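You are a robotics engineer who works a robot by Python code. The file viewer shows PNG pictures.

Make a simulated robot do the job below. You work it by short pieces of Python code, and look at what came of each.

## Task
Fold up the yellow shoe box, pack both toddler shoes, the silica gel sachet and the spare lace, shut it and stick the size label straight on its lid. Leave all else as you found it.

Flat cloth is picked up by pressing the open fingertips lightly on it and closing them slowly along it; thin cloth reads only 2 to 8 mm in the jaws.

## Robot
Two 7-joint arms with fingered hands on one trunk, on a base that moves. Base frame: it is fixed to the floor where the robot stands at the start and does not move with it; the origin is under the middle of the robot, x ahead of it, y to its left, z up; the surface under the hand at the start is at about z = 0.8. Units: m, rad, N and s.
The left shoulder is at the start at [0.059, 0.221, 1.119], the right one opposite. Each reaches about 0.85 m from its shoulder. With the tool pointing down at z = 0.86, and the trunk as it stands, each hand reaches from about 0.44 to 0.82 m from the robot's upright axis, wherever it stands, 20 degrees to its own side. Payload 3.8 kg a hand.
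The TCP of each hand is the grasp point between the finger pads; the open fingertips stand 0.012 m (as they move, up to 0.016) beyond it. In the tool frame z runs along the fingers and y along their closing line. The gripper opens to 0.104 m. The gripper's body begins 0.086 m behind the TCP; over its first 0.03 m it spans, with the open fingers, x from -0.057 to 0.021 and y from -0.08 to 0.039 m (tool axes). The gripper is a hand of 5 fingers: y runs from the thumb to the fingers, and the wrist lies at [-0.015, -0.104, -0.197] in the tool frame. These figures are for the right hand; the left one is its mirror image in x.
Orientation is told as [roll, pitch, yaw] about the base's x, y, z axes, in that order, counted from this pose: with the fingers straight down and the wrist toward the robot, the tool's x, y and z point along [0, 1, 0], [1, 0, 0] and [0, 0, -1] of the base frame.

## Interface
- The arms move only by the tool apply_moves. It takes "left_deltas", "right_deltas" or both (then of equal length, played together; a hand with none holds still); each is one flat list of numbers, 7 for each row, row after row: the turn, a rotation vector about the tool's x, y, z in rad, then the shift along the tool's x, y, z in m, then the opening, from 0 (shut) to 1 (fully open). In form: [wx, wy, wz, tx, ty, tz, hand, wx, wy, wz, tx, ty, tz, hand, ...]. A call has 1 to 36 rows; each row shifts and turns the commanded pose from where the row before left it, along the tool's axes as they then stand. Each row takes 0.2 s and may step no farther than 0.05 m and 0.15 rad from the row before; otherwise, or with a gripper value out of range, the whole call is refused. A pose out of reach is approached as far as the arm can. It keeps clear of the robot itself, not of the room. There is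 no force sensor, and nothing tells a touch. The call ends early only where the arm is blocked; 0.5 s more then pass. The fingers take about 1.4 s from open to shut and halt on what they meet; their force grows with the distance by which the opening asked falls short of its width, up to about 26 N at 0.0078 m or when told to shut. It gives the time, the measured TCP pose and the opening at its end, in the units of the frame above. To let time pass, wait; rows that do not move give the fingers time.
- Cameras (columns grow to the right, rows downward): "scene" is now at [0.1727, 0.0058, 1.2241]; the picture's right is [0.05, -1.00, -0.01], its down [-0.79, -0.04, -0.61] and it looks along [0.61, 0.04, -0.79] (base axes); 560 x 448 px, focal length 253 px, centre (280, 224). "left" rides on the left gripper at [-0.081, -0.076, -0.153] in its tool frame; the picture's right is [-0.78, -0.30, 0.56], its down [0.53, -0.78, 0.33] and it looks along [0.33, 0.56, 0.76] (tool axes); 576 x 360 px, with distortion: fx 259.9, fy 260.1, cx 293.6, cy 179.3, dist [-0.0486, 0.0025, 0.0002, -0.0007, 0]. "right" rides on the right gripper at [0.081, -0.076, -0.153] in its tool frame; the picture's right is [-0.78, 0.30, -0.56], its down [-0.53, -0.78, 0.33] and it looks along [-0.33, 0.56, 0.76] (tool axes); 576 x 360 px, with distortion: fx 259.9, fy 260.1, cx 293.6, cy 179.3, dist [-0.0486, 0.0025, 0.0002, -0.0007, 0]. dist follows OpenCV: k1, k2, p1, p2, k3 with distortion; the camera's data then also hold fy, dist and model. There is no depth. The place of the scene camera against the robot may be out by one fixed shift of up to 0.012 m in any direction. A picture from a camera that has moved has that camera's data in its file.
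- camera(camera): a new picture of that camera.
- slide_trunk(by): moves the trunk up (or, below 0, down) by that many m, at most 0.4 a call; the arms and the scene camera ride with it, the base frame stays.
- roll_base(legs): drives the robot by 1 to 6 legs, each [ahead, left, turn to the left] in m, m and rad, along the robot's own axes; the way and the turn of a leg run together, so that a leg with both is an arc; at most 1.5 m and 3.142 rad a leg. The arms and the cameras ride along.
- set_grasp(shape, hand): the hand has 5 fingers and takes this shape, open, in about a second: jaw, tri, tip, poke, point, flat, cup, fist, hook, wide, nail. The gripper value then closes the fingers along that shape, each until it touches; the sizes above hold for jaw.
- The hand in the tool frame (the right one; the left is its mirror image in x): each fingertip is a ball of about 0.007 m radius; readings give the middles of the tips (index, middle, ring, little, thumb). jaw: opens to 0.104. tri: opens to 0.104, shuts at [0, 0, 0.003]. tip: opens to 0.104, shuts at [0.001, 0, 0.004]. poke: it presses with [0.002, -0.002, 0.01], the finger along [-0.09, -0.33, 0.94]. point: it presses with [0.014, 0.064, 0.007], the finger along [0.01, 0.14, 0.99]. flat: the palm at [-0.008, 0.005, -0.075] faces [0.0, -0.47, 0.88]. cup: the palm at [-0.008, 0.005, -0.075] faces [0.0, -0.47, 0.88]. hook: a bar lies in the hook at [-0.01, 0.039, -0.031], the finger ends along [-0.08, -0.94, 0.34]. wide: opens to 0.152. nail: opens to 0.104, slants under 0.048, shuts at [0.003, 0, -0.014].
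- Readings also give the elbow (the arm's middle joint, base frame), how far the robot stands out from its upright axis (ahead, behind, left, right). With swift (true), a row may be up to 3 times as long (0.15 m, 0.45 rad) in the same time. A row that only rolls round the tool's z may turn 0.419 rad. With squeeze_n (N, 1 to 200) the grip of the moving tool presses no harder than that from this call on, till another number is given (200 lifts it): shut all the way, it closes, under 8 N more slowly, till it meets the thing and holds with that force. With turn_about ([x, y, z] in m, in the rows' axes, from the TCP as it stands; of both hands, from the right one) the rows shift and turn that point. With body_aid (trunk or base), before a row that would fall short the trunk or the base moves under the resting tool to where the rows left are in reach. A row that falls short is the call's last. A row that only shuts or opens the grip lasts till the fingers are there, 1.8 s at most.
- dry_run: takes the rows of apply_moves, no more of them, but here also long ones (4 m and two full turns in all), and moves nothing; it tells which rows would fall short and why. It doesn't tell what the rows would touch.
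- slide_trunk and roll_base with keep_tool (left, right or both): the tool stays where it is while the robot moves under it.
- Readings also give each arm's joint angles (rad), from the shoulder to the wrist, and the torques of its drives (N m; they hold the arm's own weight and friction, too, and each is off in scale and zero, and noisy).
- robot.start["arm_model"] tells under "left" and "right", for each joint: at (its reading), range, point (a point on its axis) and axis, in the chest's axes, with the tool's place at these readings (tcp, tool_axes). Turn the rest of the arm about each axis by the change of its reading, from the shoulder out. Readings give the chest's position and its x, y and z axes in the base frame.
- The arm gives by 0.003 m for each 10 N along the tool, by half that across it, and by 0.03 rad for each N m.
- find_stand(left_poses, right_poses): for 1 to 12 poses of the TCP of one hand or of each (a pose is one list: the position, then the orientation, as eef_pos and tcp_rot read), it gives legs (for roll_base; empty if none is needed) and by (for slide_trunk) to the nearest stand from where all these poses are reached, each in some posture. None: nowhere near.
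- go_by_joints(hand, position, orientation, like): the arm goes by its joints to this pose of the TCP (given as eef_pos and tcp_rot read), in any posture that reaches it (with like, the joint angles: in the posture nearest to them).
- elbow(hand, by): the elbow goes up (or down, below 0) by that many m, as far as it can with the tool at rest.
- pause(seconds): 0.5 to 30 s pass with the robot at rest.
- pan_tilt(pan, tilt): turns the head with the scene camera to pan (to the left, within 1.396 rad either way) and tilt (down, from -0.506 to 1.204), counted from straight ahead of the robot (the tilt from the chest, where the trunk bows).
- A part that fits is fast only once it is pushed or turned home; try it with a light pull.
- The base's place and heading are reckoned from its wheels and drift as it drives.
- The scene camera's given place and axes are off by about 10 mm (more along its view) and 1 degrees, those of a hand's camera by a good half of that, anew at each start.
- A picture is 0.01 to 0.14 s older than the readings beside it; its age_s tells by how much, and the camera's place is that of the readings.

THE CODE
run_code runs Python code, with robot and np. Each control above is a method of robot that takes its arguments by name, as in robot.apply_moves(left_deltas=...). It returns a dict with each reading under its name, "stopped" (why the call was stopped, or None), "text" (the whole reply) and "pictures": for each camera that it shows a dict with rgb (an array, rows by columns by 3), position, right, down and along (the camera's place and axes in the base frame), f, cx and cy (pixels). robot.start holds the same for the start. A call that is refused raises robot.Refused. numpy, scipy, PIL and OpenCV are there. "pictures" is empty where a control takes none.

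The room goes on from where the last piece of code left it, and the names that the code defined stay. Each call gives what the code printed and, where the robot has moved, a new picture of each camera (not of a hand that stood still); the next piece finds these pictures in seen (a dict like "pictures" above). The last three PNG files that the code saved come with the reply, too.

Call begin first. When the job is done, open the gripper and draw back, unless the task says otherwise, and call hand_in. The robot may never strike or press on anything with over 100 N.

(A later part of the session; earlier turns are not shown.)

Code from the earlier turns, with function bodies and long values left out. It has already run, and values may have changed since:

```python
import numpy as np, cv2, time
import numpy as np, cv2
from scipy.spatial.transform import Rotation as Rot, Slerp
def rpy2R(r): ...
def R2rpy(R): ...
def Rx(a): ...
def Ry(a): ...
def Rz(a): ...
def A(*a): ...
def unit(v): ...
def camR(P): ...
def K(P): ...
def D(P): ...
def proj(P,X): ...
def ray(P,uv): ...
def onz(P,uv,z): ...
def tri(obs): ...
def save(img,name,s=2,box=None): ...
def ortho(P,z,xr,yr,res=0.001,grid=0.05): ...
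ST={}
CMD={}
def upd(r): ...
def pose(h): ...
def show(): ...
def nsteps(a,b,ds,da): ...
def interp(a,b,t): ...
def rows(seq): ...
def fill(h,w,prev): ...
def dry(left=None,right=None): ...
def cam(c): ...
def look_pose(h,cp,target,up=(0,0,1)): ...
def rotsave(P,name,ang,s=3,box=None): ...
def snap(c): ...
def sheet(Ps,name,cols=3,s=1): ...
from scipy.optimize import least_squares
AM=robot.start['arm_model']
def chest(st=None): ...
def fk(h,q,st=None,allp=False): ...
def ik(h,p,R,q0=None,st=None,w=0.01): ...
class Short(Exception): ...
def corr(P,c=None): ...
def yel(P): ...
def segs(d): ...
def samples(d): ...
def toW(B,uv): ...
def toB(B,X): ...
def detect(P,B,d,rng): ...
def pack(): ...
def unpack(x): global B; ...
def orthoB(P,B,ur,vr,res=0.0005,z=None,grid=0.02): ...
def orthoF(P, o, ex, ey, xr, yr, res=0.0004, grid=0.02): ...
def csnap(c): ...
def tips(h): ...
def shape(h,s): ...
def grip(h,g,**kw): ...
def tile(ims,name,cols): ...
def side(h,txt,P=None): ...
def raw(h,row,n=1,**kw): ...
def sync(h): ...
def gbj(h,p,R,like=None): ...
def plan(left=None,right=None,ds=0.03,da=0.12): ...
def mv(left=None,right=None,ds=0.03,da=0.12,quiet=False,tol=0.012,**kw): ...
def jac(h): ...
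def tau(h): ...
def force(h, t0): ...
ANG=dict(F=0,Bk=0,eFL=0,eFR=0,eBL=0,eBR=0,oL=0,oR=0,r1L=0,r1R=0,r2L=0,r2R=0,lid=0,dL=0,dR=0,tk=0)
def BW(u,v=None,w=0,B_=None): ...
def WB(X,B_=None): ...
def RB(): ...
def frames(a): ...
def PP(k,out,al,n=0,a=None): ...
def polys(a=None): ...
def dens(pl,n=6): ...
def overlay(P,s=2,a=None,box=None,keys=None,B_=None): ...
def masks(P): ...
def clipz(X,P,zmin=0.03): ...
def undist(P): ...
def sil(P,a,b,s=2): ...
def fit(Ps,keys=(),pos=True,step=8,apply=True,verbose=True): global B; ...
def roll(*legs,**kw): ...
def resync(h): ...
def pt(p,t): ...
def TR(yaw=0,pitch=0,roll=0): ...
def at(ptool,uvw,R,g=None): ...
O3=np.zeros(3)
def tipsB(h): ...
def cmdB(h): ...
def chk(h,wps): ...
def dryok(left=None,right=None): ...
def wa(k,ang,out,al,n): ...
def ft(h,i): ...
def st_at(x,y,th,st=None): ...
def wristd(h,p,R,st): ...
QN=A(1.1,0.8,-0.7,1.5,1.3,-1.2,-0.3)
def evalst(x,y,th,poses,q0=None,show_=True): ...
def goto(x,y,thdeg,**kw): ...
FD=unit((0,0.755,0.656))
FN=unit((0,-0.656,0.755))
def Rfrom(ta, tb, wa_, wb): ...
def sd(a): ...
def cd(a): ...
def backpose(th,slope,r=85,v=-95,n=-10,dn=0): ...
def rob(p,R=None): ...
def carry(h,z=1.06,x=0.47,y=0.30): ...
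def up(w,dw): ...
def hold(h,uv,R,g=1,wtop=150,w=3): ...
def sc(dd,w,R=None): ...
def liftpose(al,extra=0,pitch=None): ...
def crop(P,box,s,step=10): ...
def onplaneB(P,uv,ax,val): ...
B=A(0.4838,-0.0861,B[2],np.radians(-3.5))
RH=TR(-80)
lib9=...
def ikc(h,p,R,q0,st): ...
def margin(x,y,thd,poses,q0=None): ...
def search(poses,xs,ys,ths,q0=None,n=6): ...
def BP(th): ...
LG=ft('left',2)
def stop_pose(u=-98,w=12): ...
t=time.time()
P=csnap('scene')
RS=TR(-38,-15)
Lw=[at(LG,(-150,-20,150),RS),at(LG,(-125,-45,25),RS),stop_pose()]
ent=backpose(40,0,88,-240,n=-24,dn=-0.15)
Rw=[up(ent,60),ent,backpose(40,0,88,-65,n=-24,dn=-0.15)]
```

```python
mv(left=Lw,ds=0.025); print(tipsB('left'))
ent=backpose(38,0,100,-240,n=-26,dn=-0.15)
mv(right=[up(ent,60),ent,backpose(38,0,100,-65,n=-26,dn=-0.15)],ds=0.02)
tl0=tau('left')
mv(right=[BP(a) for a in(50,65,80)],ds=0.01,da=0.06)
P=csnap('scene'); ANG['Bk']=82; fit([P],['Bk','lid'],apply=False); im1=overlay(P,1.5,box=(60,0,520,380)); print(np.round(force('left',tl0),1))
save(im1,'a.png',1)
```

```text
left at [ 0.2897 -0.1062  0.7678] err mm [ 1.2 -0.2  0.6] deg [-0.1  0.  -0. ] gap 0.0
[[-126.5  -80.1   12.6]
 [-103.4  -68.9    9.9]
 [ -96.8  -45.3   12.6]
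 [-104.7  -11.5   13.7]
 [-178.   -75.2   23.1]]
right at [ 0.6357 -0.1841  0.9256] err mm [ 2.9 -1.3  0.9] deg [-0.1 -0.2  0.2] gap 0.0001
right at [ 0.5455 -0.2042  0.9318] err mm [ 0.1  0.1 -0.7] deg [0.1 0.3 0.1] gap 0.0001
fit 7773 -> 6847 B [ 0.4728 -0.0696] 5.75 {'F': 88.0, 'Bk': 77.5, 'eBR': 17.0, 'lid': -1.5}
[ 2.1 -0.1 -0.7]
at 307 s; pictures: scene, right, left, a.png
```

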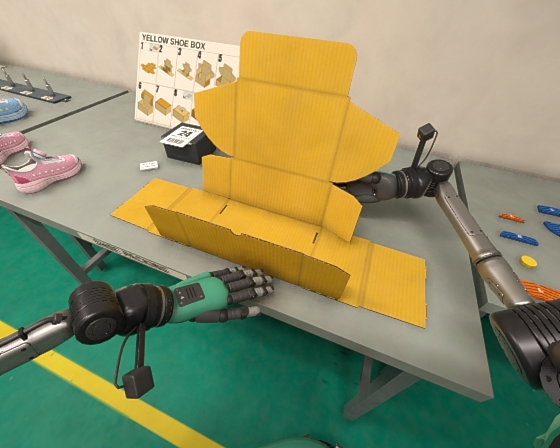

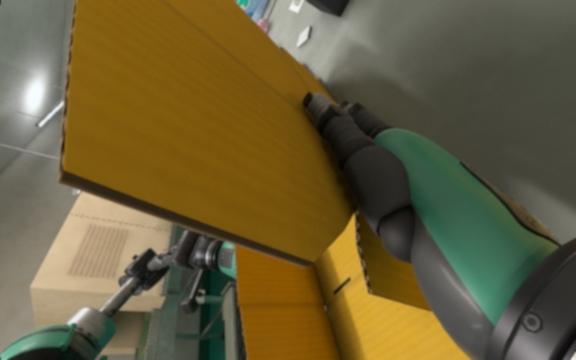

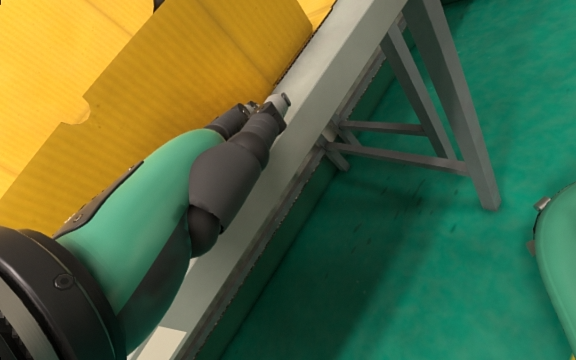

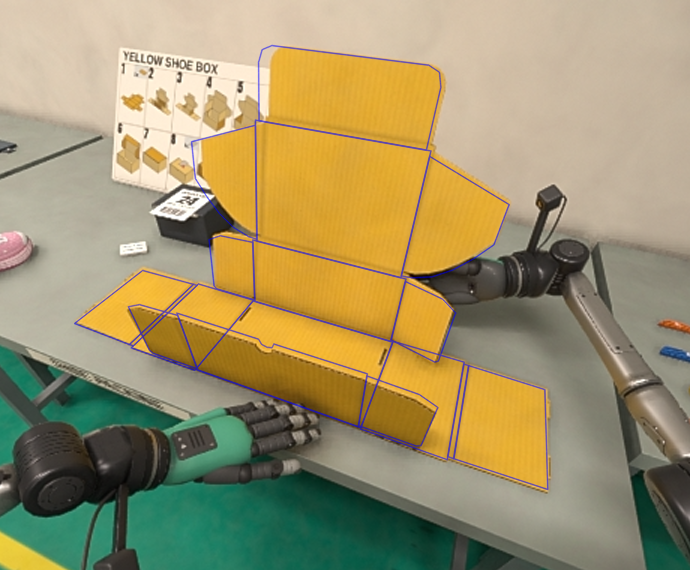

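```python
pt(-0.25,0.45)
mv(right=[BP(a) for a in(90,100,110,118)],ds=0.01,da=0.06)
P=csnap('scene'); ANG['Bk']=115; fit([P],['Bk','lid'],apply=False); im1=overlay(P,1.5); print(np.round(force('left',tl0),1))
save(im1,'a.png',1)
```

```text
right at [ 0.4749 -0.2138  0.8939] err mm [ 0.4 -0.7  2.8] deg [ 0.1 -0.1 -0.4] gap 0.096
fit 5836 -> 4172 B [ 0.4748 -0.0741] 3.75 {'F': 88.0, 'Bk': 115.0, 'eBR': 17.0, 'lid': -0.5}
[ 4.1 -0.1 -1.9]
at 311 s; pictures: scene, right, a.png
```

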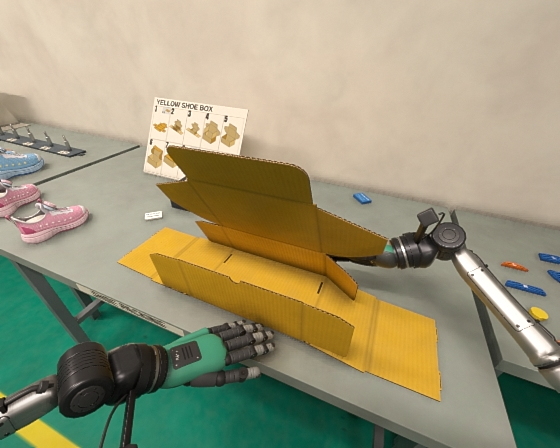

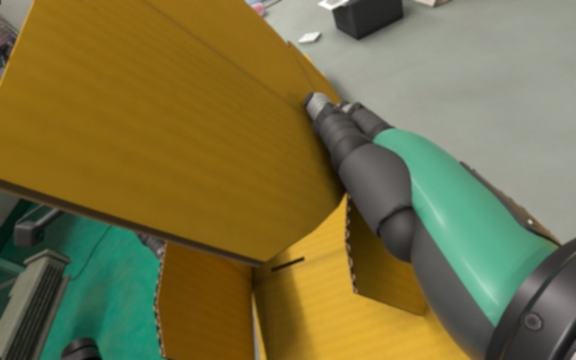

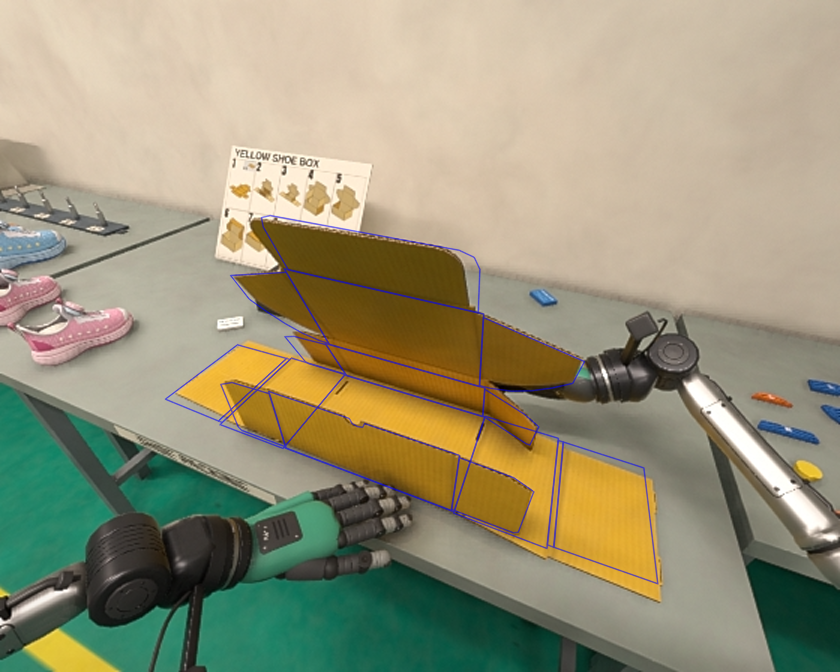

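```python
lib10=r'''
def fit(Ps,keys=(),pos=True,apply=True,verbose=True,sig=(4,2,1),step=None):
    global B
    Ps=[undist(P) for P in Ps]; M=[masks(P) for P in Ps]
    var=(['x','y','yaw'] if pos else [])+list(keys)
    def un(x):
        a=dict(ANG); b=B.copy()
        for k,v in zip(var,x):
            if k=='x': b[0]+=v/1000
            elif k=='y': b[1]+=v/1000
            elif k=='yaw': b[3]+=np.radians(v)/4
            elif isinstance(k,tuple):
                for kk in k: a[kk]+=v
            else: a[k]+=v
        return a,b
    x=np.zeros(len(var))
    def diffs(x):
        a,b=un(x); return [(sil(P,a,b)-y)*kn for P,(y,kn) in zip(Ps,M)]
    c0=sum(np.abs(e).sum() for e in diffs(x))
    for sg in sig:
        def res(x): return np.concatenate([cv2.GaussianBlur(e,(0,0),sg)[::max(1,int(sg)),::max(1,int(sg))].ravel() for e in diffs(x)])
        r=res(x); lam=1e-3
        for it in range(10):
            h=max(1.0,sg/2); J=np.array([(res(x+h*e)-res(x-h*e))/(2*h) for e in np.eye(len(x))]).T
            H=J.T@J; g=J.T@r; ok=False
            for tr in range(5):
                dx=-np.linalg.solve(H+lam*np.diag(np.diag(H))+2e-3*np.eye(len(x)),g)
                best=None
                for m in(1,2):
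                    rn=res(x+m*dx)
                    if rn@rn<r@r and(best is None or rn@rn<best[0]): best=(rn@rn,m,rn)
                if best: x=x+best[1]*dx; r=best[2]; ok=True; lam/=3; break
                lam=lam*10+0.01
            if not ok or np.abs(dx).max()<0.2: break
    a,b=un(x); c=sum(np.abs(e).sum() for e in diffs(x))
    if apply: ANG.update(a); B=b
    if verbose: print('fit',round(c0),'->',round(c),'B',np.round(b[:2],4),round(np.degrees(b[3]),2),{k:round(float(v),1) for k,v in a.items() if v})
    return a,b
'''
open('/workdir/lib10.py','w').write(lib10); exec(lib10)
t=time.time(); fit([P],['Bk','lid']); print(time.time()-t)
save(overlay(P,2,box=(100,120,500,420)),'a.png',1); print(tipsB('left'),tipsB('right'))
```

```text
fit 5836 -> 4068 B [ 0.4737 -0.0716] 3.63 {'F': 88.0, 'Bk': 111.9, 'eBR': 17.0, 'lid': 4.0}
1.3337740898132324
[[-123.2  -83.1   13.4]
 [-100.6  -70.8   10.8]
 [ -96.6  -48.3   12.3]
 [-104.6  -15.1   15.4]
 [-174.9  -80.5   23.5]] [[  52.8  -66.2  112.1]
 [  64.9  -61.3   89.4]
 [  73.5  -76.    73.4]
 [  82.3 -106.2   62. ]
 [  36.8 -101.1  148.6]]
at 311 s; pictures: a.png
```

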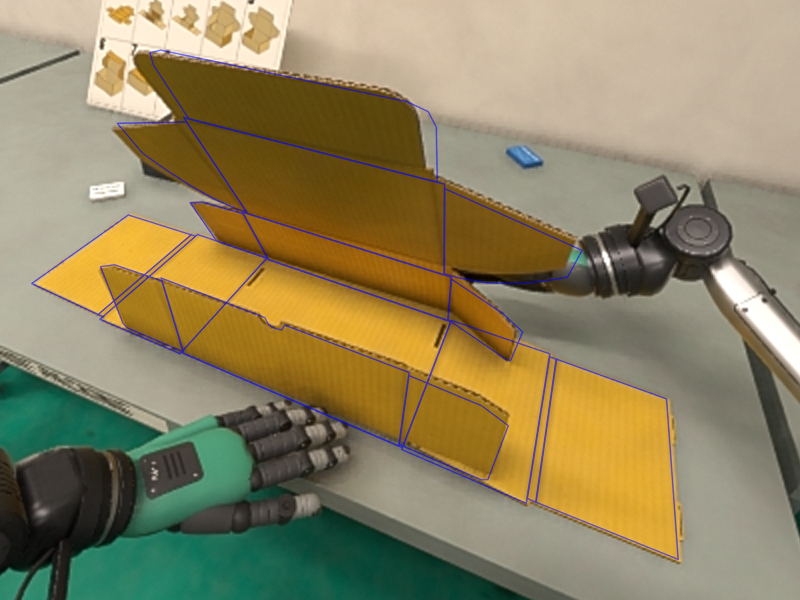

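```python
mv(right=[BP(a) for a in(122,130,138)],ds=0.008,da=0.05)
P=csnap('scene'); ANG['Bk']=135; ANG['lid']=2; fit([P],['Bk']); im1=overlay(P,2,box=(100,140,500,420)); print(np.round(force('left',tl0),1),tipsB('right'))
mv(right=[BP(a) for a in(125,112,100,88,76)],ds=0.012,da=0.07)
upd(robot.pause(seconds=1))
P=csnap('scene'); ANG['Bk']=90; ANG['lid']=0; fit([P],['Bk','lid']); im2=overlay(P,2,box=(100,60,500,340))
tile([im1,im2],'a.png',2)
```

```text
right at [ 0.4451 -0.2172  0.8521] err mm [0.7 0.2 0.8] deg [ 0.3  0.3 -0.3] gap 0.096
fit 5889 -> 3880 B [ 0.4776 -0.0786] 0.42 {'F': 88.0, 'Bk': 135.9, 'eBR': 17.0, 'lid': 2.0}
[ 4.  -0.3  1.6] [[  16.3  -61.1   90.2]
 [  33.7  -56.9   73.1]
 [  47.5  -71.5   60.9]
 [  60.  -101.4   52.7]
 [ -12.2  -98.4  118.7]]
right at [ 0.5428 -0.2193  0.9332] err mm [ 0.1  1.  -0.2] deg [-0.2 -0.  -0.1] gap 0.096
fit 5542 -> 3025 B [ 0.4798 -0.0807] -0.33 {'F': 88.0, 'Bk': 93.6, 'eBR': 17.0, 'lid': 4.1}
at 318 s; pictures: scene, right, a.png
```

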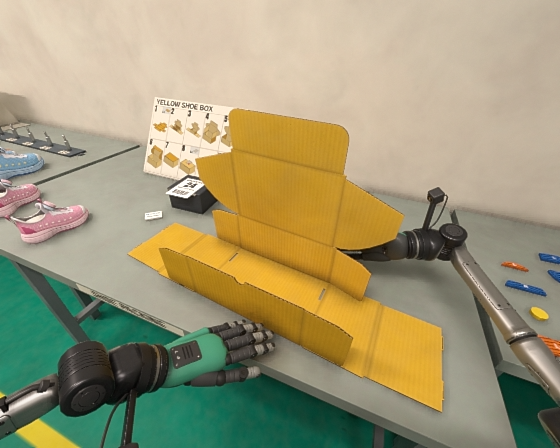

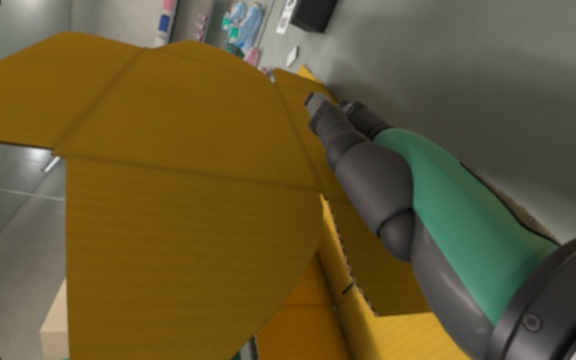

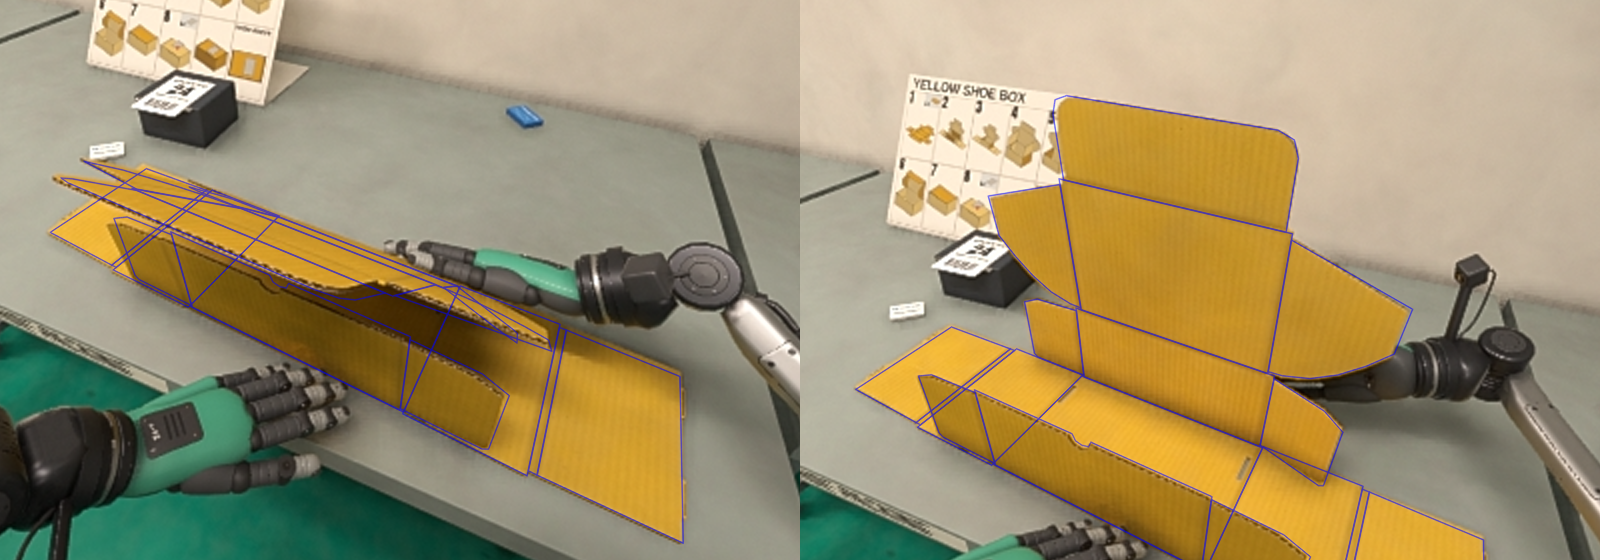

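```python
mv(right=[backpose(76,-10,88,-270,n=-25,dn=-0.25),up(backpose(76,-10,88,-290,n=-25,dn=-0.25),60)],left=[at(LG,(-140,-30,40),RS),at(LG,(-170,20,190),RS)])
shape('left','jaw')
MDS={'right':A(-0.0107,0.1059,-0.0187),'left':A(0.0107,0.1059,-0.0187)}
def paddle(h,uvw,yaw,slope=12):
    # flat hand on edge, thumb up; yaw: finger heading, counted from +u toward the box's middle
    s=1 if h=='right' else -1
    dirn=A(cd(yaw)*cd(slope),s*sd(yaw)*cd(slope),-sd(slope)); pad=A(-sd(yaw),s*cd(yaw),0)
    return at(MDS[h],uvw,Rfrom(FD,FN,dirn,pad),1)
def earpose(k,th,e=62,w=52,n=-11):
    h='right' if k[-1]=='R' else 'left'
    a=dict(ANG); a[k]=th; a['F']=90; a['Bk']=90
    yaw=np.interp(th,[0,60,133],[55,70,100]) if k[1]=='F' else np.interp(th,[0,60,133],[102,95,80])
    return paddle(h,PP(k,e,w,n,a),yaw)
RHL=TR(-65)
poses={'right':[earpose('eFR',a) for a in(-10,60,133)]+[earpose('eBR',a) for a in(133,60,0)],'left':[at(O3,(-12,45,5),RHL)]}
res=search(poses,[-0.14,-0.07,0.0,0.06],[-0.36,-0.28,-0.2,-0.12],[-10,5,20,35],{'right':A(1.0,0.9,-0.6,1.6,2.0,-1.2,0.5)})
```

```text
left at [ 0.2168 -0.0399  0.9467] err mm [-0.4  1.9  1.5] deg [ 0.1 -0.1  0. ] gap 0.0
right at [ 0.5484 -0.4477  0.99  ] err mm [ 0.7 -0.4 -0.9] deg [-0.2 -0.1  0.2] gap 0.096
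(0.11, 0.0, -0.12, 20, {'right': 0.11, 'left': 0.72})
(-0.73, 0.06, -0.12, 20, {'right': -0.73, 'left': 0.64})
(-1.2, -0.07, -0.2, 35, {'right': -1.2, 'left': 0.26})
(-1.64, 0.0, -0.12, 35, {'right': -1.64, 'left': 0.41})
(-2.02, 0.06, -0.12, 35, {'right': -2.02, 'left': 0.54})
at 322 s; pictures: scene, right, left
```

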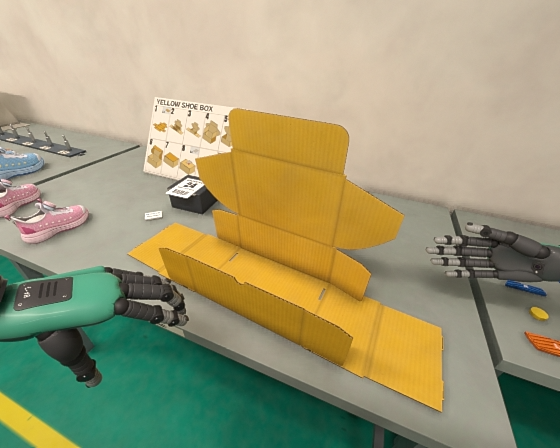

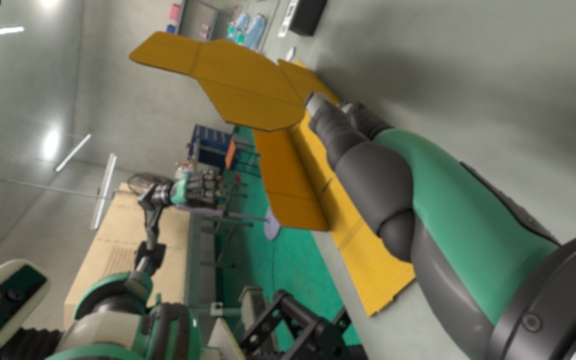

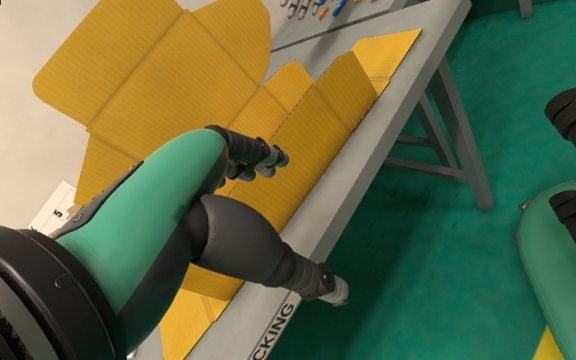

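```python
Q0={'right':A(1.0,0.9,-0.6,1.6,2.0,-1.2,0.5)}
resB=search({'right':[earpose('eBR',a) for a in(0,60,133)],'left':[at(O3,(-12,45,5),RHL)]},[-0.05,0.0,0.05],[-0.36,-0.28,-0.2],[5,20,35],Q0,4)
resF=search({'right':[earpose('eFR',a) for a in(-10,60,133)],'left':[at(O3,(-12,45,5),RHL)]},[-0.2,-0.12,-0.05,0.0],[-0.3,-0.2,-0.1],[-15,0,15],Q0,6)
```

```text
(0.53, 0.0, -0.36, 20, {'right': 0.53, 'left': 0.63})
(0.52, 0.05, -0.36, 5, {'right': 0.52, 'left': 0.65})
(0.43, 0.05, -0.36, 20, {'right': 0.43, 'left': 0.67})
(0.41, 0.0, -0.36, 35, {'right': 0.41, 'left': 0.51})
(0.37, -0.12, -0.2, 0, {'right': 0.37, 'left': 0.76})
(0.35, -0.12, -0.3, 0, {'right': 0.35, 'left': 0.69})
(0.33, -0.05, -0.2, -15, {'right': 0.33, 'left': 0.56})
(0.32, -0.05, -0.3, -15, {'right': 0.32, 'left': 0.68})
(0.31, -0.05, -0.1, 0, {'right': 0.31, 'left': 0.78})
(0.31, 0.0, -0.1, -15, {'right': 0.31, 'left': 0.35})
at 322 s; pictures: none, as the robot has not moved
```

```python
mv(left=[carry('left',z=1.06)])
goto(0.0,-0.36,24,keep_tool='right'); resync('left'); resync('right'); pt(0.0,0.62)
P=csnap('scene'); Pl=csnap('left'); fit([P,Pl],['Bk','lid','F'])
RHL=TR(-65)
Lw=[at(O3,(-20,45,190),RHL,1),at(O3,(-12,45,16),RHL)]
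Rw=[paddle('right',(125,-260,70),100),earpose('eBR',-8)]
ok=dryok(left=Lw) and dryok(right=Rw+[earpose('eBR',a) for a in range(10,140,15)])
if ok:
    t0=hold('left',(-12,45),RHL,wtop=190,w=-1)
    mv(right=Rw,ds=0.02); print(tipsB('right'))
    P=csnap('scene'); save(overlay(P,2,box=(100,60,500,380)),'a.png',1)
```

```text
left at [0.1377 0.1686 1.0584] err mm [ 0.4  1.  -1.6] deg [-0.  -0.1  0.1] gap 0.0957
base [0.0006, -0.3636, 0.401] None
left gbj at [0.3198 0.1002 1.0582] q [ 1.44  1.43 -0.83  2.06  1.56 -1.36  0.28] None
right gbj at [ 0.5486 -0.459   0.9927] q [ 0.68  0.86 -0.13  1.2   2.29 -1.79  0.46] None
fit 13423 -> 12153 B [ 0.4813 -0.0835] -0.83 {'F': 88.0, 'Bk': 93.7, 'eBR': 17.0, 'lid': 3.4}
dry: every row is in reach
dry: every row is in reach
hold [[7.5, -8.2, 5.7], [22.2, -4.0, 5.7], [39.1, 3.0, 9.6], [-37.2, 99.4, 5.3]] [  2.5  -0.9 -12.7]
right at [ 0.5131 -0.35    0.8815] err mm [-1.5 -1.1  0.2] deg [ 0.3 -0.2 -0.1] gap 0.096
[[ 102.5 -193.1   76.9]
 [ 105.8 -186.6   52. ]
 [ 105.8 -199.5   33.3]
 [ 107.5 -228.6   16.8]
 [ 101.9 -231.1  115.2]]
at 341 s; pictures: scene, right, left, a.png
```

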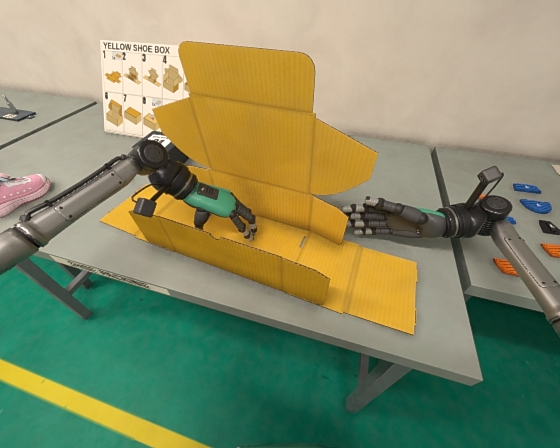

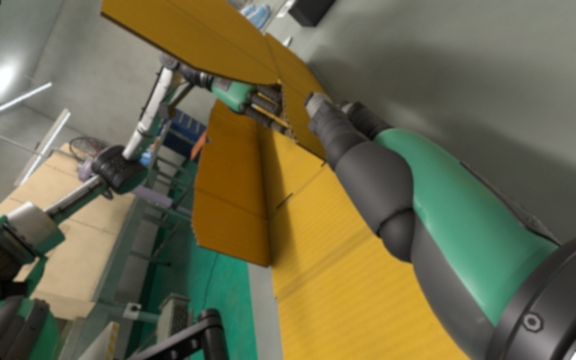

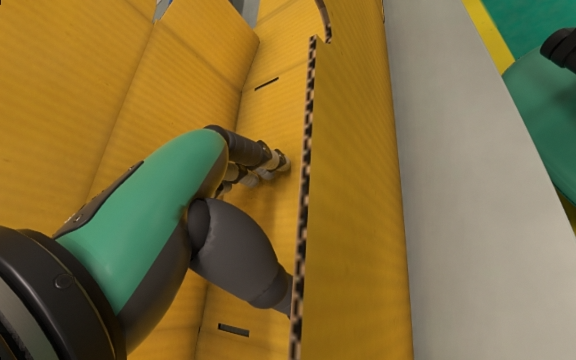

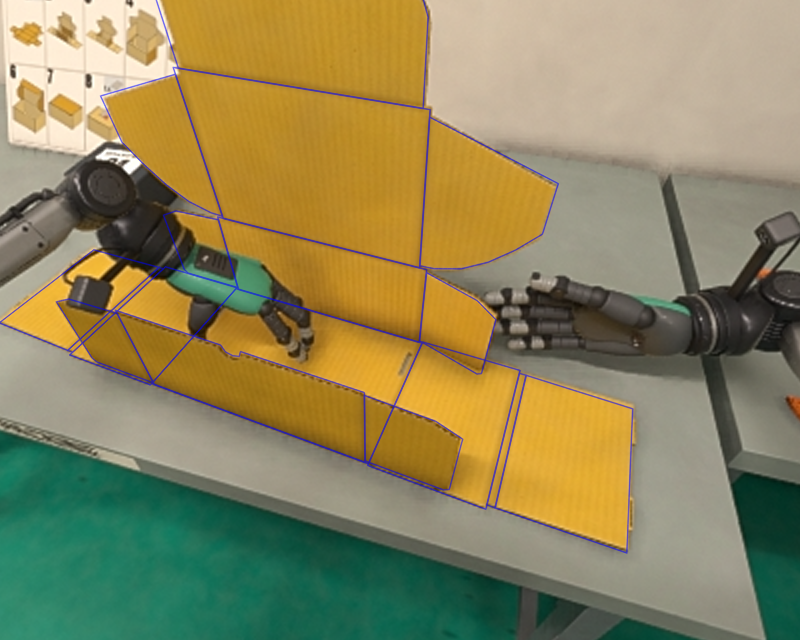

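```python
tr0=tau('right')
mv(right=[earpose('eBR',a) for a in(10,25,40,55,70,85)],ds=0.008,da=0.06); print(np.round(force('right',tr0),1),np.round(force('left',t0),1))
ANG['eBR']=85; P=csnap('scene'); fit([P],['Bk']); Pl=csnap('left'); im1=overlay(P,3,box=(220,140,420,320)); im2=overlay(Pl,3,box=(180,0,380,180))
tile([im1,im2],'a.png',2)
```

```text
right at [ 0.4187 -0.2901  0.8829] err mm [-1.1 -2.3  1.6] deg [-0.2 -0.2 -0.4] gap 0.096
[-3.8 -0.2 -3.1] [  6.1  -1.2 -14. ]
fit 8312 -> 7227 B [ 0.4814 -0.085 ] -0.71 {'F': 88.0, 'Bk': 91.7, 'eBR': 85.0, 'lid': 3.4}
at 347 s; pictures: scene, right, a.png
```

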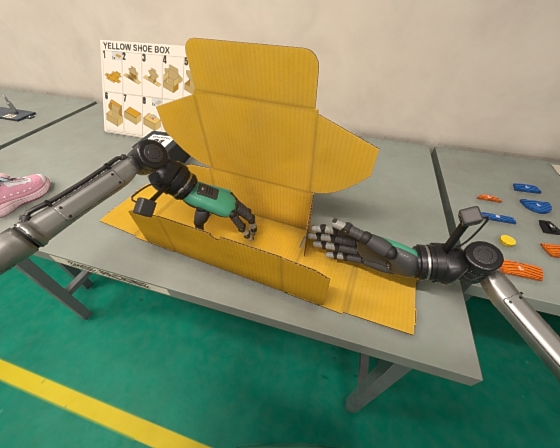

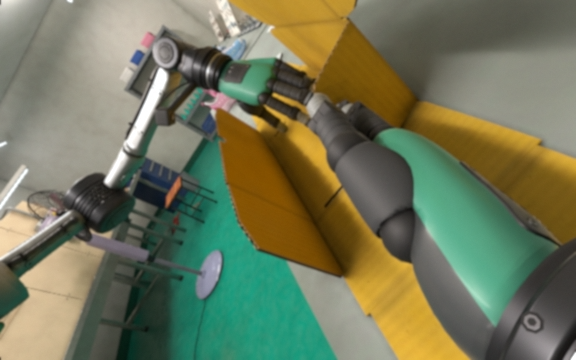

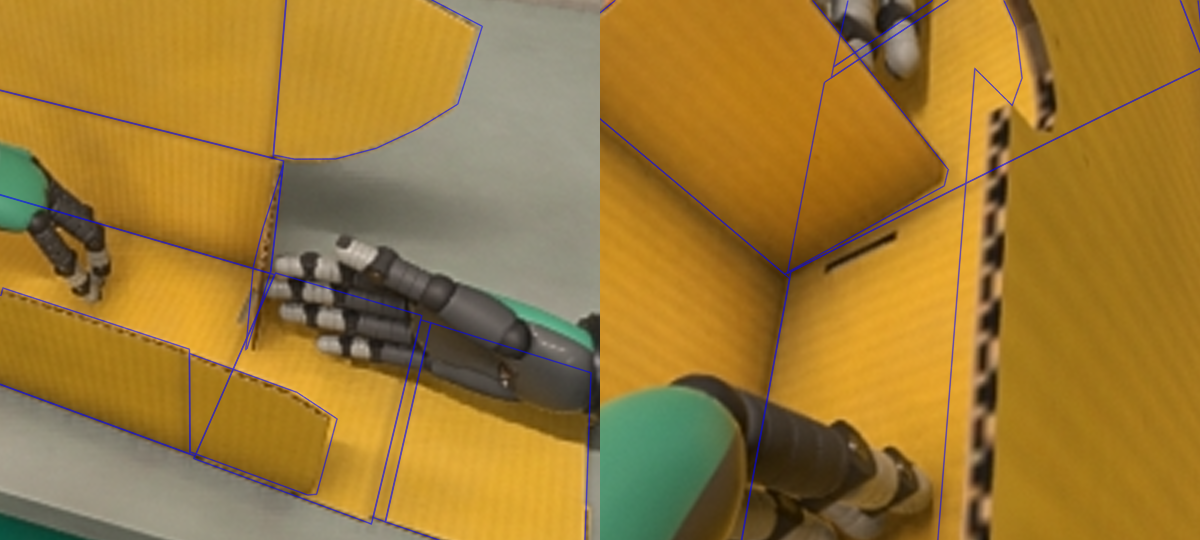

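```python
mv(right=[earpose('eBR',a) for a in(95,105)],ds=0.006,da=0.05); print(np.round(force('right',tr0),1),np.round(force('left',t0),1))
mv(right=[earpose('eBR',a) for a in(115,124,132)],ds=0.006,da=0.05); print(np.round(force('right',tr0),1),np.round(force('left',t0),1))
ANG['eBR']=132; P=csnap('scene'); Pl=csnap('left'); im1=overlay(P,3,box=(220,140,420,320)); im2=overlay(Pl,3,box=(180,0,380,180))
mv(right=[earpose('eBR',a) for a in(120,105,90,75)]+[paddle('right',(25,-175,55),90)],ds=0.01)
ANG['eBR']=88; P=csnap('scene'); fit([P],['Bk']); Pl=csnap('left'); im3=overlay(P,3,box=(220,140,420,320)); im4=overlay(Pl,3,box=(180,0,380,180))
tile([im1,im2,im3,im4],'a.png',2)
```

```text
right at [ 0.4138 -0.2633  0.8821] err mm [-0.6 -1.9  0.8] deg [ 0.1 -0.  -0.3] gap 0.096
[-5.1 -1.9 -2.8] [  3.6  -0.2 -12.9]
right at [ 0.4176 -0.2249  0.8826] err mm [-1.4 -0.2  1.3] deg [ 0.1 -0.3 -0.1] gap 0.096
[-4.4  0.6 -2.5] [  2.4   0.2 -13.4]
right at [ 0.419 -0.324  0.884] err mm [-0.9 -0.8 -0.3] deg [-0.2  0.1  0.1] gap 0.096
fit 10035 -> 7299 B [ 0.4814 -0.0846] -0.83 {'F': 88.0, 'Bk': 83.9, 'eBR': 88.0, 'lid': 3.4}
at 358 s; pictures: scene, right, a.png
```

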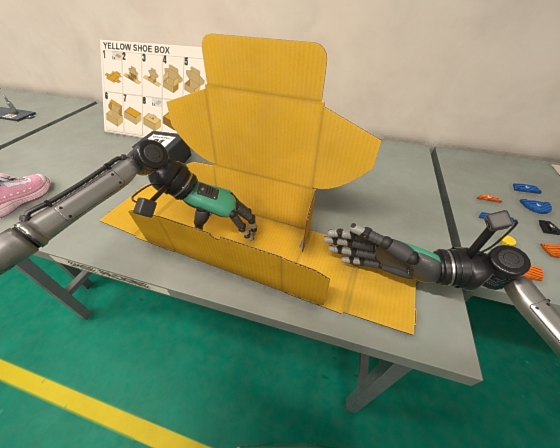

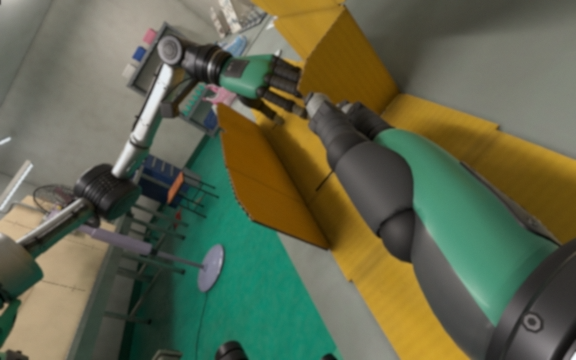

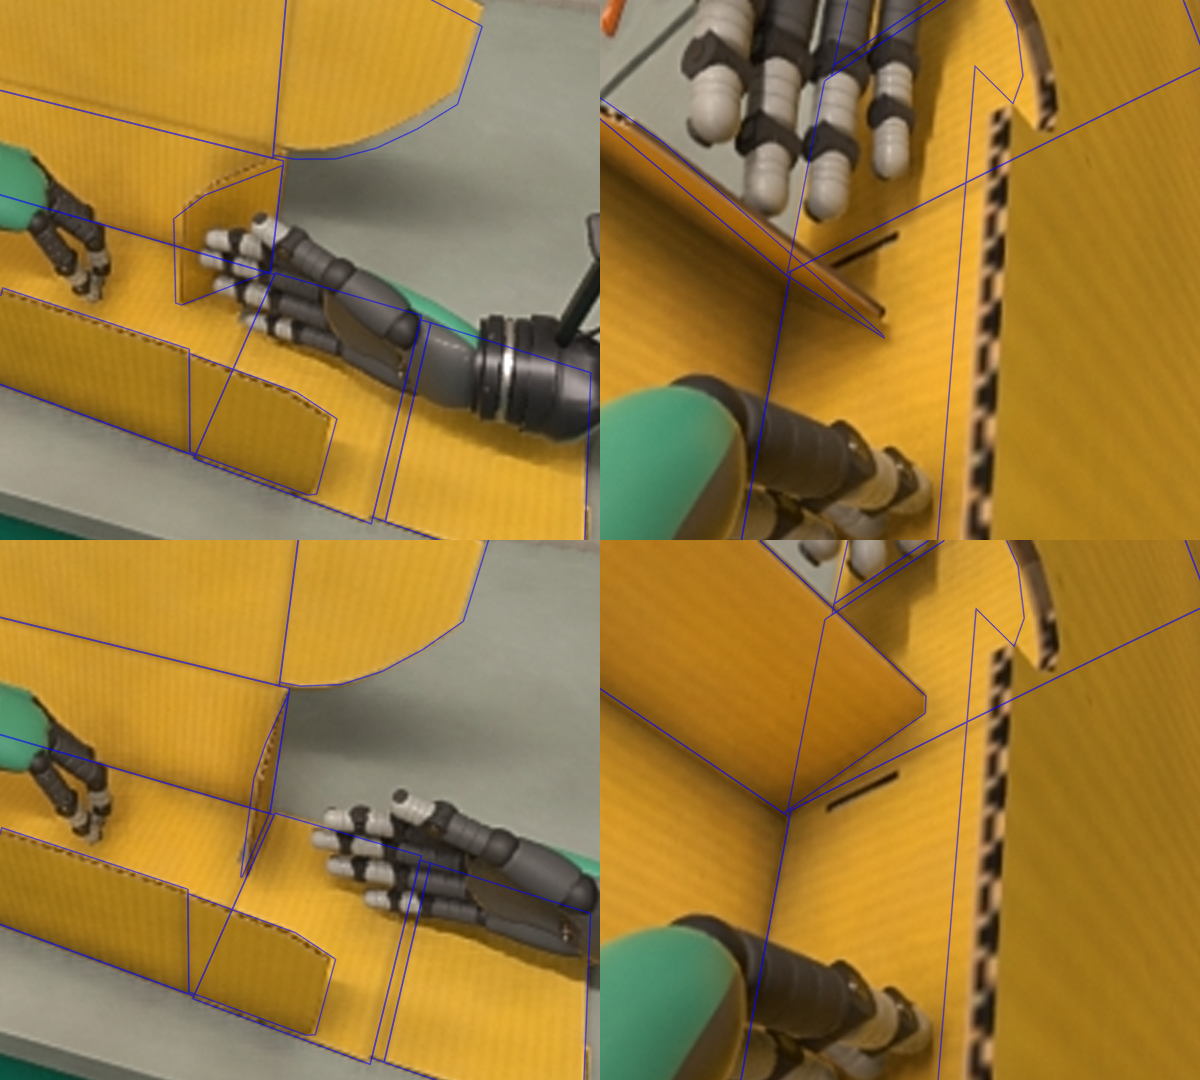

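```python
ANG['eBR']=87
mv(left=[at(O3,(-12,45,40),RHL),at(O3,(-30,55,190),RHL)],right=[paddle('right',(10,-250,70),90),paddle('right',(-20,-270,170),80)])
goto(-0.11,-0.24,0,keep_tool='both'); resync('left'); resync('right'); pt(0.2,0.58)
P=csnap('scene'); Pl=csnap('left'); fit([P,Pl],['Bk','lid','F'])
Lw=[at(O3,(-20,45,190),TR(-65),1),at(O3,(-12,45,16),TR(-65))]
Rw=[paddle('right',(-125,-215,170),62),paddle('right',(-125,-200,60),58),earpose('eFR',-8)]
ok=dryok(left=Lw) and dryok(right=Rw+[earpose('eFR',a) for a in range(10,140,15)])
if ok:
    t0=hold('left',(-12,45),TR(-65),wtop=190,w=-1)
    mv(right=Rw,ds=0.02); print(tipsB('right'))
P=csnap('scene'); save(overlay(P,2,box=(100,60,500,380)),'a.png',1)
```

```text
left at [ 0.451  -0.0268  0.9957] err mm [-1.2  2.4  0.9] deg [ 0.1 -0.  -0.2] gap 0.1027
right at [ 0.3622 -0.4015  0.9989] err mm [-1.2 -0.1 -0.4] deg [ 0.  -0.2  0.3] gap 0.096
base [-0.1099, -0.2339, -0.024] None
left gbj at [ 0.4587 -0.039   0.9951] q [ 1.37  0.88 -0.83  1.53  1.67 -1.46 -0.58] None
right gbj at [ 0.3609 -0.4097  1.001 ] q [ 0.77  0.86 -0.42  1.52  2.29 -1.41  0.32] None
fit 24611 -> 20867 B [ 0.4855 -0.0935] -1.4 {'F': 88.0, 'Bk': 84.9, 'eBR': 87.0, 'lid': -0.7}
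dry: every row is in reach
dry: every row is in reach
hold [[7.5, -8.4, 5.1], [22.7, -3.2, 5.6], [39.1, 2.9, 9.1], [-36.6, 99.4, 4.1]] [  0.7  -0.8 -13. ]
right at [ 0.2712 -0.2788  0.8823] err mm [ 1.  -1.2  1. ] deg [ 0.2 -0.3  0.1] gap 0.096
[[-110.8 -189.4   77.7]
 [-104.9 -185.9   53.9]
 [-113.2 -196.1   34.1]
 [-133.3 -217.1   17.6]
 [-139.  -215.1  116. ]]
at 377 s; pictures: scene, right, left, a.png
```

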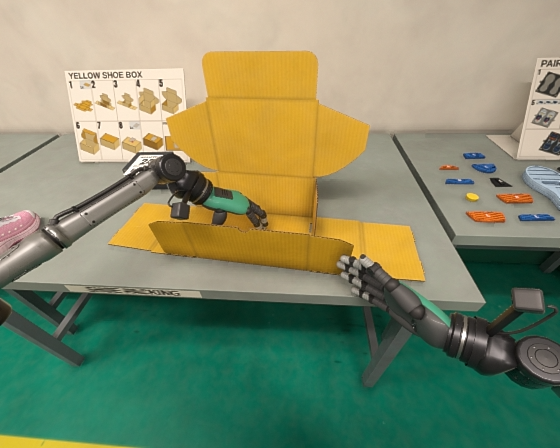

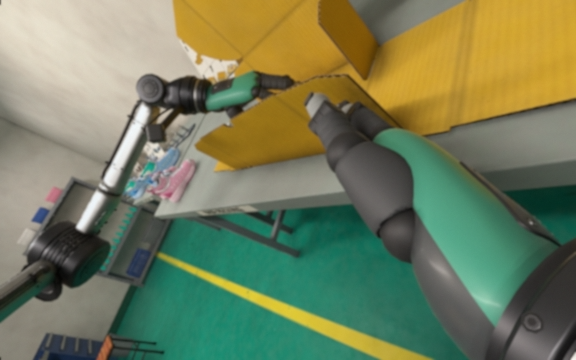

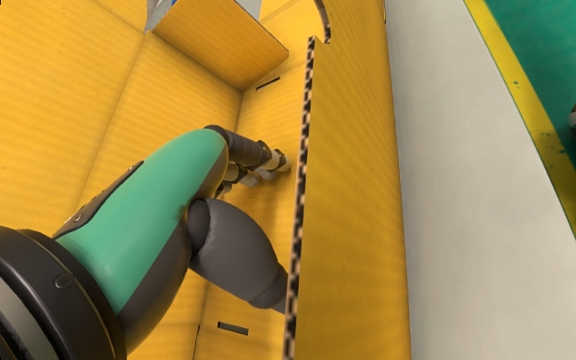

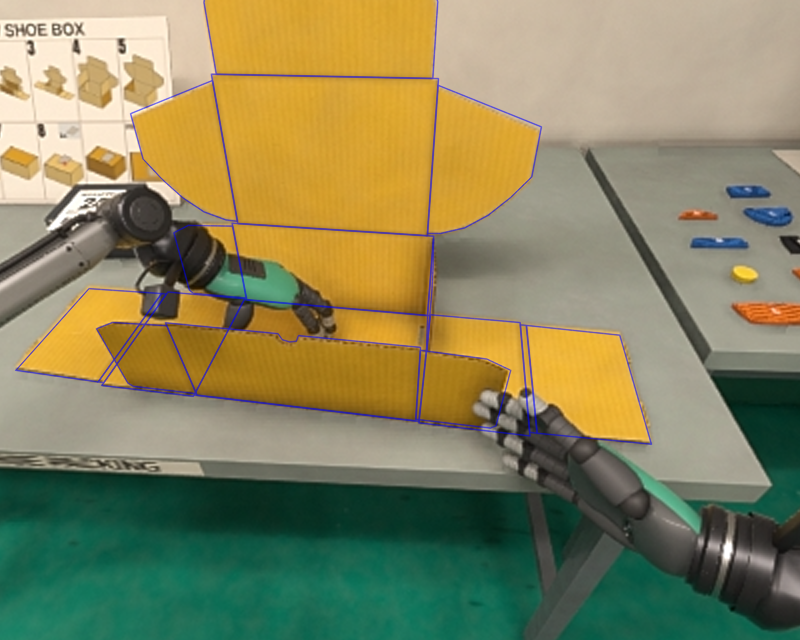

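```python
tr0=tau('right')
mv(right=[earpose('eFR',a) for a in(10,25,40,55,70,85)],ds=0.008,da=0.06); print(np.round(force('right',tr0),1),np.round(force('left',t0),1))
ANG['eFR']=85; P=csnap('scene'); im1=overlay(P,3,box=(220,160,420,320))
mv(right=[earpose('eFR',a) for a in(95,105,115,125,133)],ds=0.006,da=0.05); print(np.round(force('right',tr0),1),np.round(force('left',t0),1))
ANG['eFR']=133; P=csnap('scene'); im2=overlay(P,3,box=(220,160,420,320))
mv(right=[earpose('eFR',a) for a in(120,105,90,75)]+[paddle('right',(-30,-180,55),80)],ds=0.01)
ANG['eFR']=88; P=csnap('scene'); fit([P],['Bk']); Pr=csnap('right'); im3=overlay(P,3,box=(220,160,420,320)); im4=overlay(Pr,3,box=(200,0,400,160))
tile([im1,im2,im3,im4],'a.png',2)
```

```text
right at [ 0.3618 -0.2818  0.883 ] err mm [-0.7 -0.9  1.7] deg [ 0.  -0.2 -0.4] gap 0.096
[13.4 10.6  3.8] [ -5.9  -2.1 -13.9]
right at [ 0.3754 -0.2615  0.8846] err mm [-1.6 -2.3  3.3] deg [0.2 0.1 0.2] gap 0.096
[13.8 12.7  7.6] [ -6.   -2.9 -13.7]
right at [ 0.3555 -0.32    0.8843] err mm [-1.  -1.1 -0. ] deg [-0.1  0.1  0.1] gap 0.096
fit 14749 -> 4270 B [ 0.5148 -0.0779] 11.63 {'F': 88.0, 'Bk': 87.8, 'eFR': 88.0, 'eBR': 87.0, 'lid': -0.7}
at 388 s; pictures: scene, right, a.png
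```

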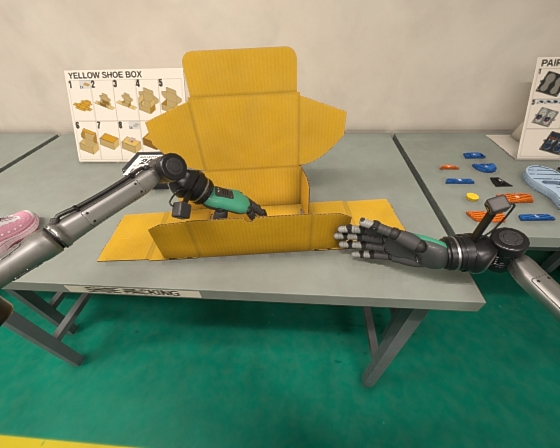

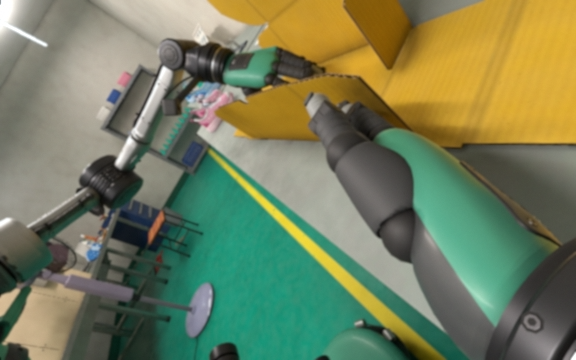

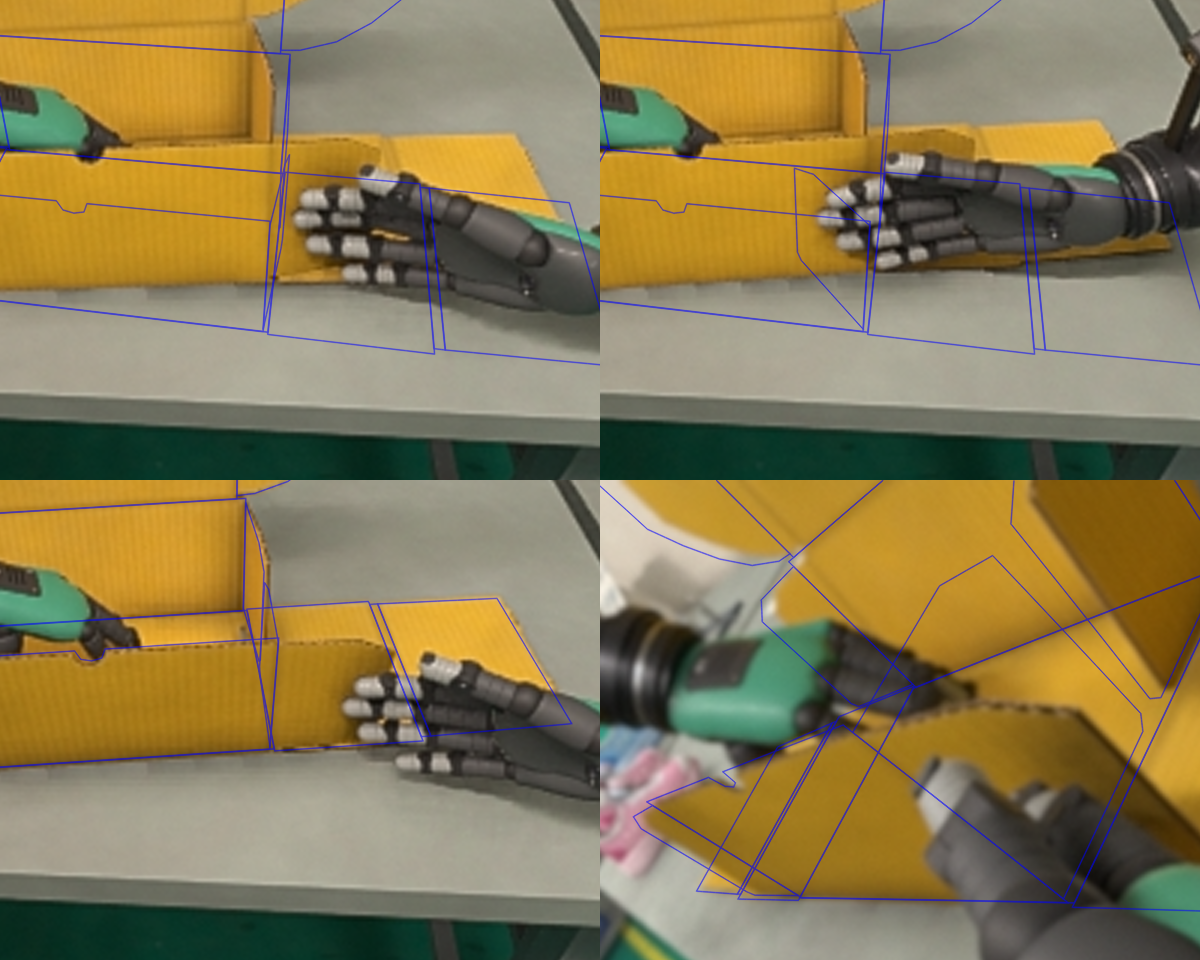

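```python
print(tipsB('left'),tipsB('right'))
ANG['eFR']=0
p,R=CMD['right']
mv(right=[(p+A(-0.05,-0.03,0.01),R),(p+A(-0.07,-0.05,0.06),R)])
p,R=CMD['left']; mv(left=[(p+A(0.004,0,0.03),R),(p+A(0.02,0,0.19),R)],ds=0.02)
P=csnap('scene'); Pl=csnap('left'); fit([P,Pl],['Bk','F','oR','oL'])
Rv=TR(25,-15)
W=[at(MDS['right'],(-140,-250,70),Rv),at(MDS['right'],(-115,-245,15),Rv)]
if dryok(right=W): mv(right=W)
Pr=csnap('right'); 
uv=proj(Pr,BW(-88,-160,0))[0].astype(int); print(uv)
x0=max(0,uv[0]-110); y0=max(0,uv[1]-70)
tile([crop(Pr,(x0,y0,x0+200,y0+140),3.5),overlay(Pr,3.5,box=(x0,y0,x0+200,y0+140))[:490,:700]],'a.png',2)
```

```text
[[-26.3 -19.9   5.9]
 [-10.4 -18.8   5.3]
 [  7.  -16.    9.9]
 [ 20.8  -8.9  26.5]
 [-43.7  91.4   5.7]] [[-108.3 -183.5   79. ]
 [-102.3 -180.    54.2]
 [-109.9 -191.3   34.9]
 [-124.9 -215.6   19.2]
 [-130.3 -214.2  117.6]]
right at [ 0.2859 -0.3705  0.9428] err mm [-0.6 -1.6 -1.5] deg [-0.3 -0.2 -0. ] gap 0.096
left at [ 0.4948 -0.0482  0.9959] err mm [0.2 0.  2.1] deg [-0.1  0.1 -0. ] gap 0.0992
fit 21793 -> 20005 B [ 0.513  -0.0771] 11.48 {'F': 91.4, 'Bk': 85.9, 'eBR': 87.0, 'oL': 0.5, 'oR': 1.1, 'lid': -0.7}
dry: every row is in reach
right at [ 0.3643 -0.3897  0.7747] err mm [ 0.  -0.3  0.4] deg [0.1 0.  0.1] gap 0.096
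[294  67]
at 399 s; pictures: scene, right, left, a.png
```

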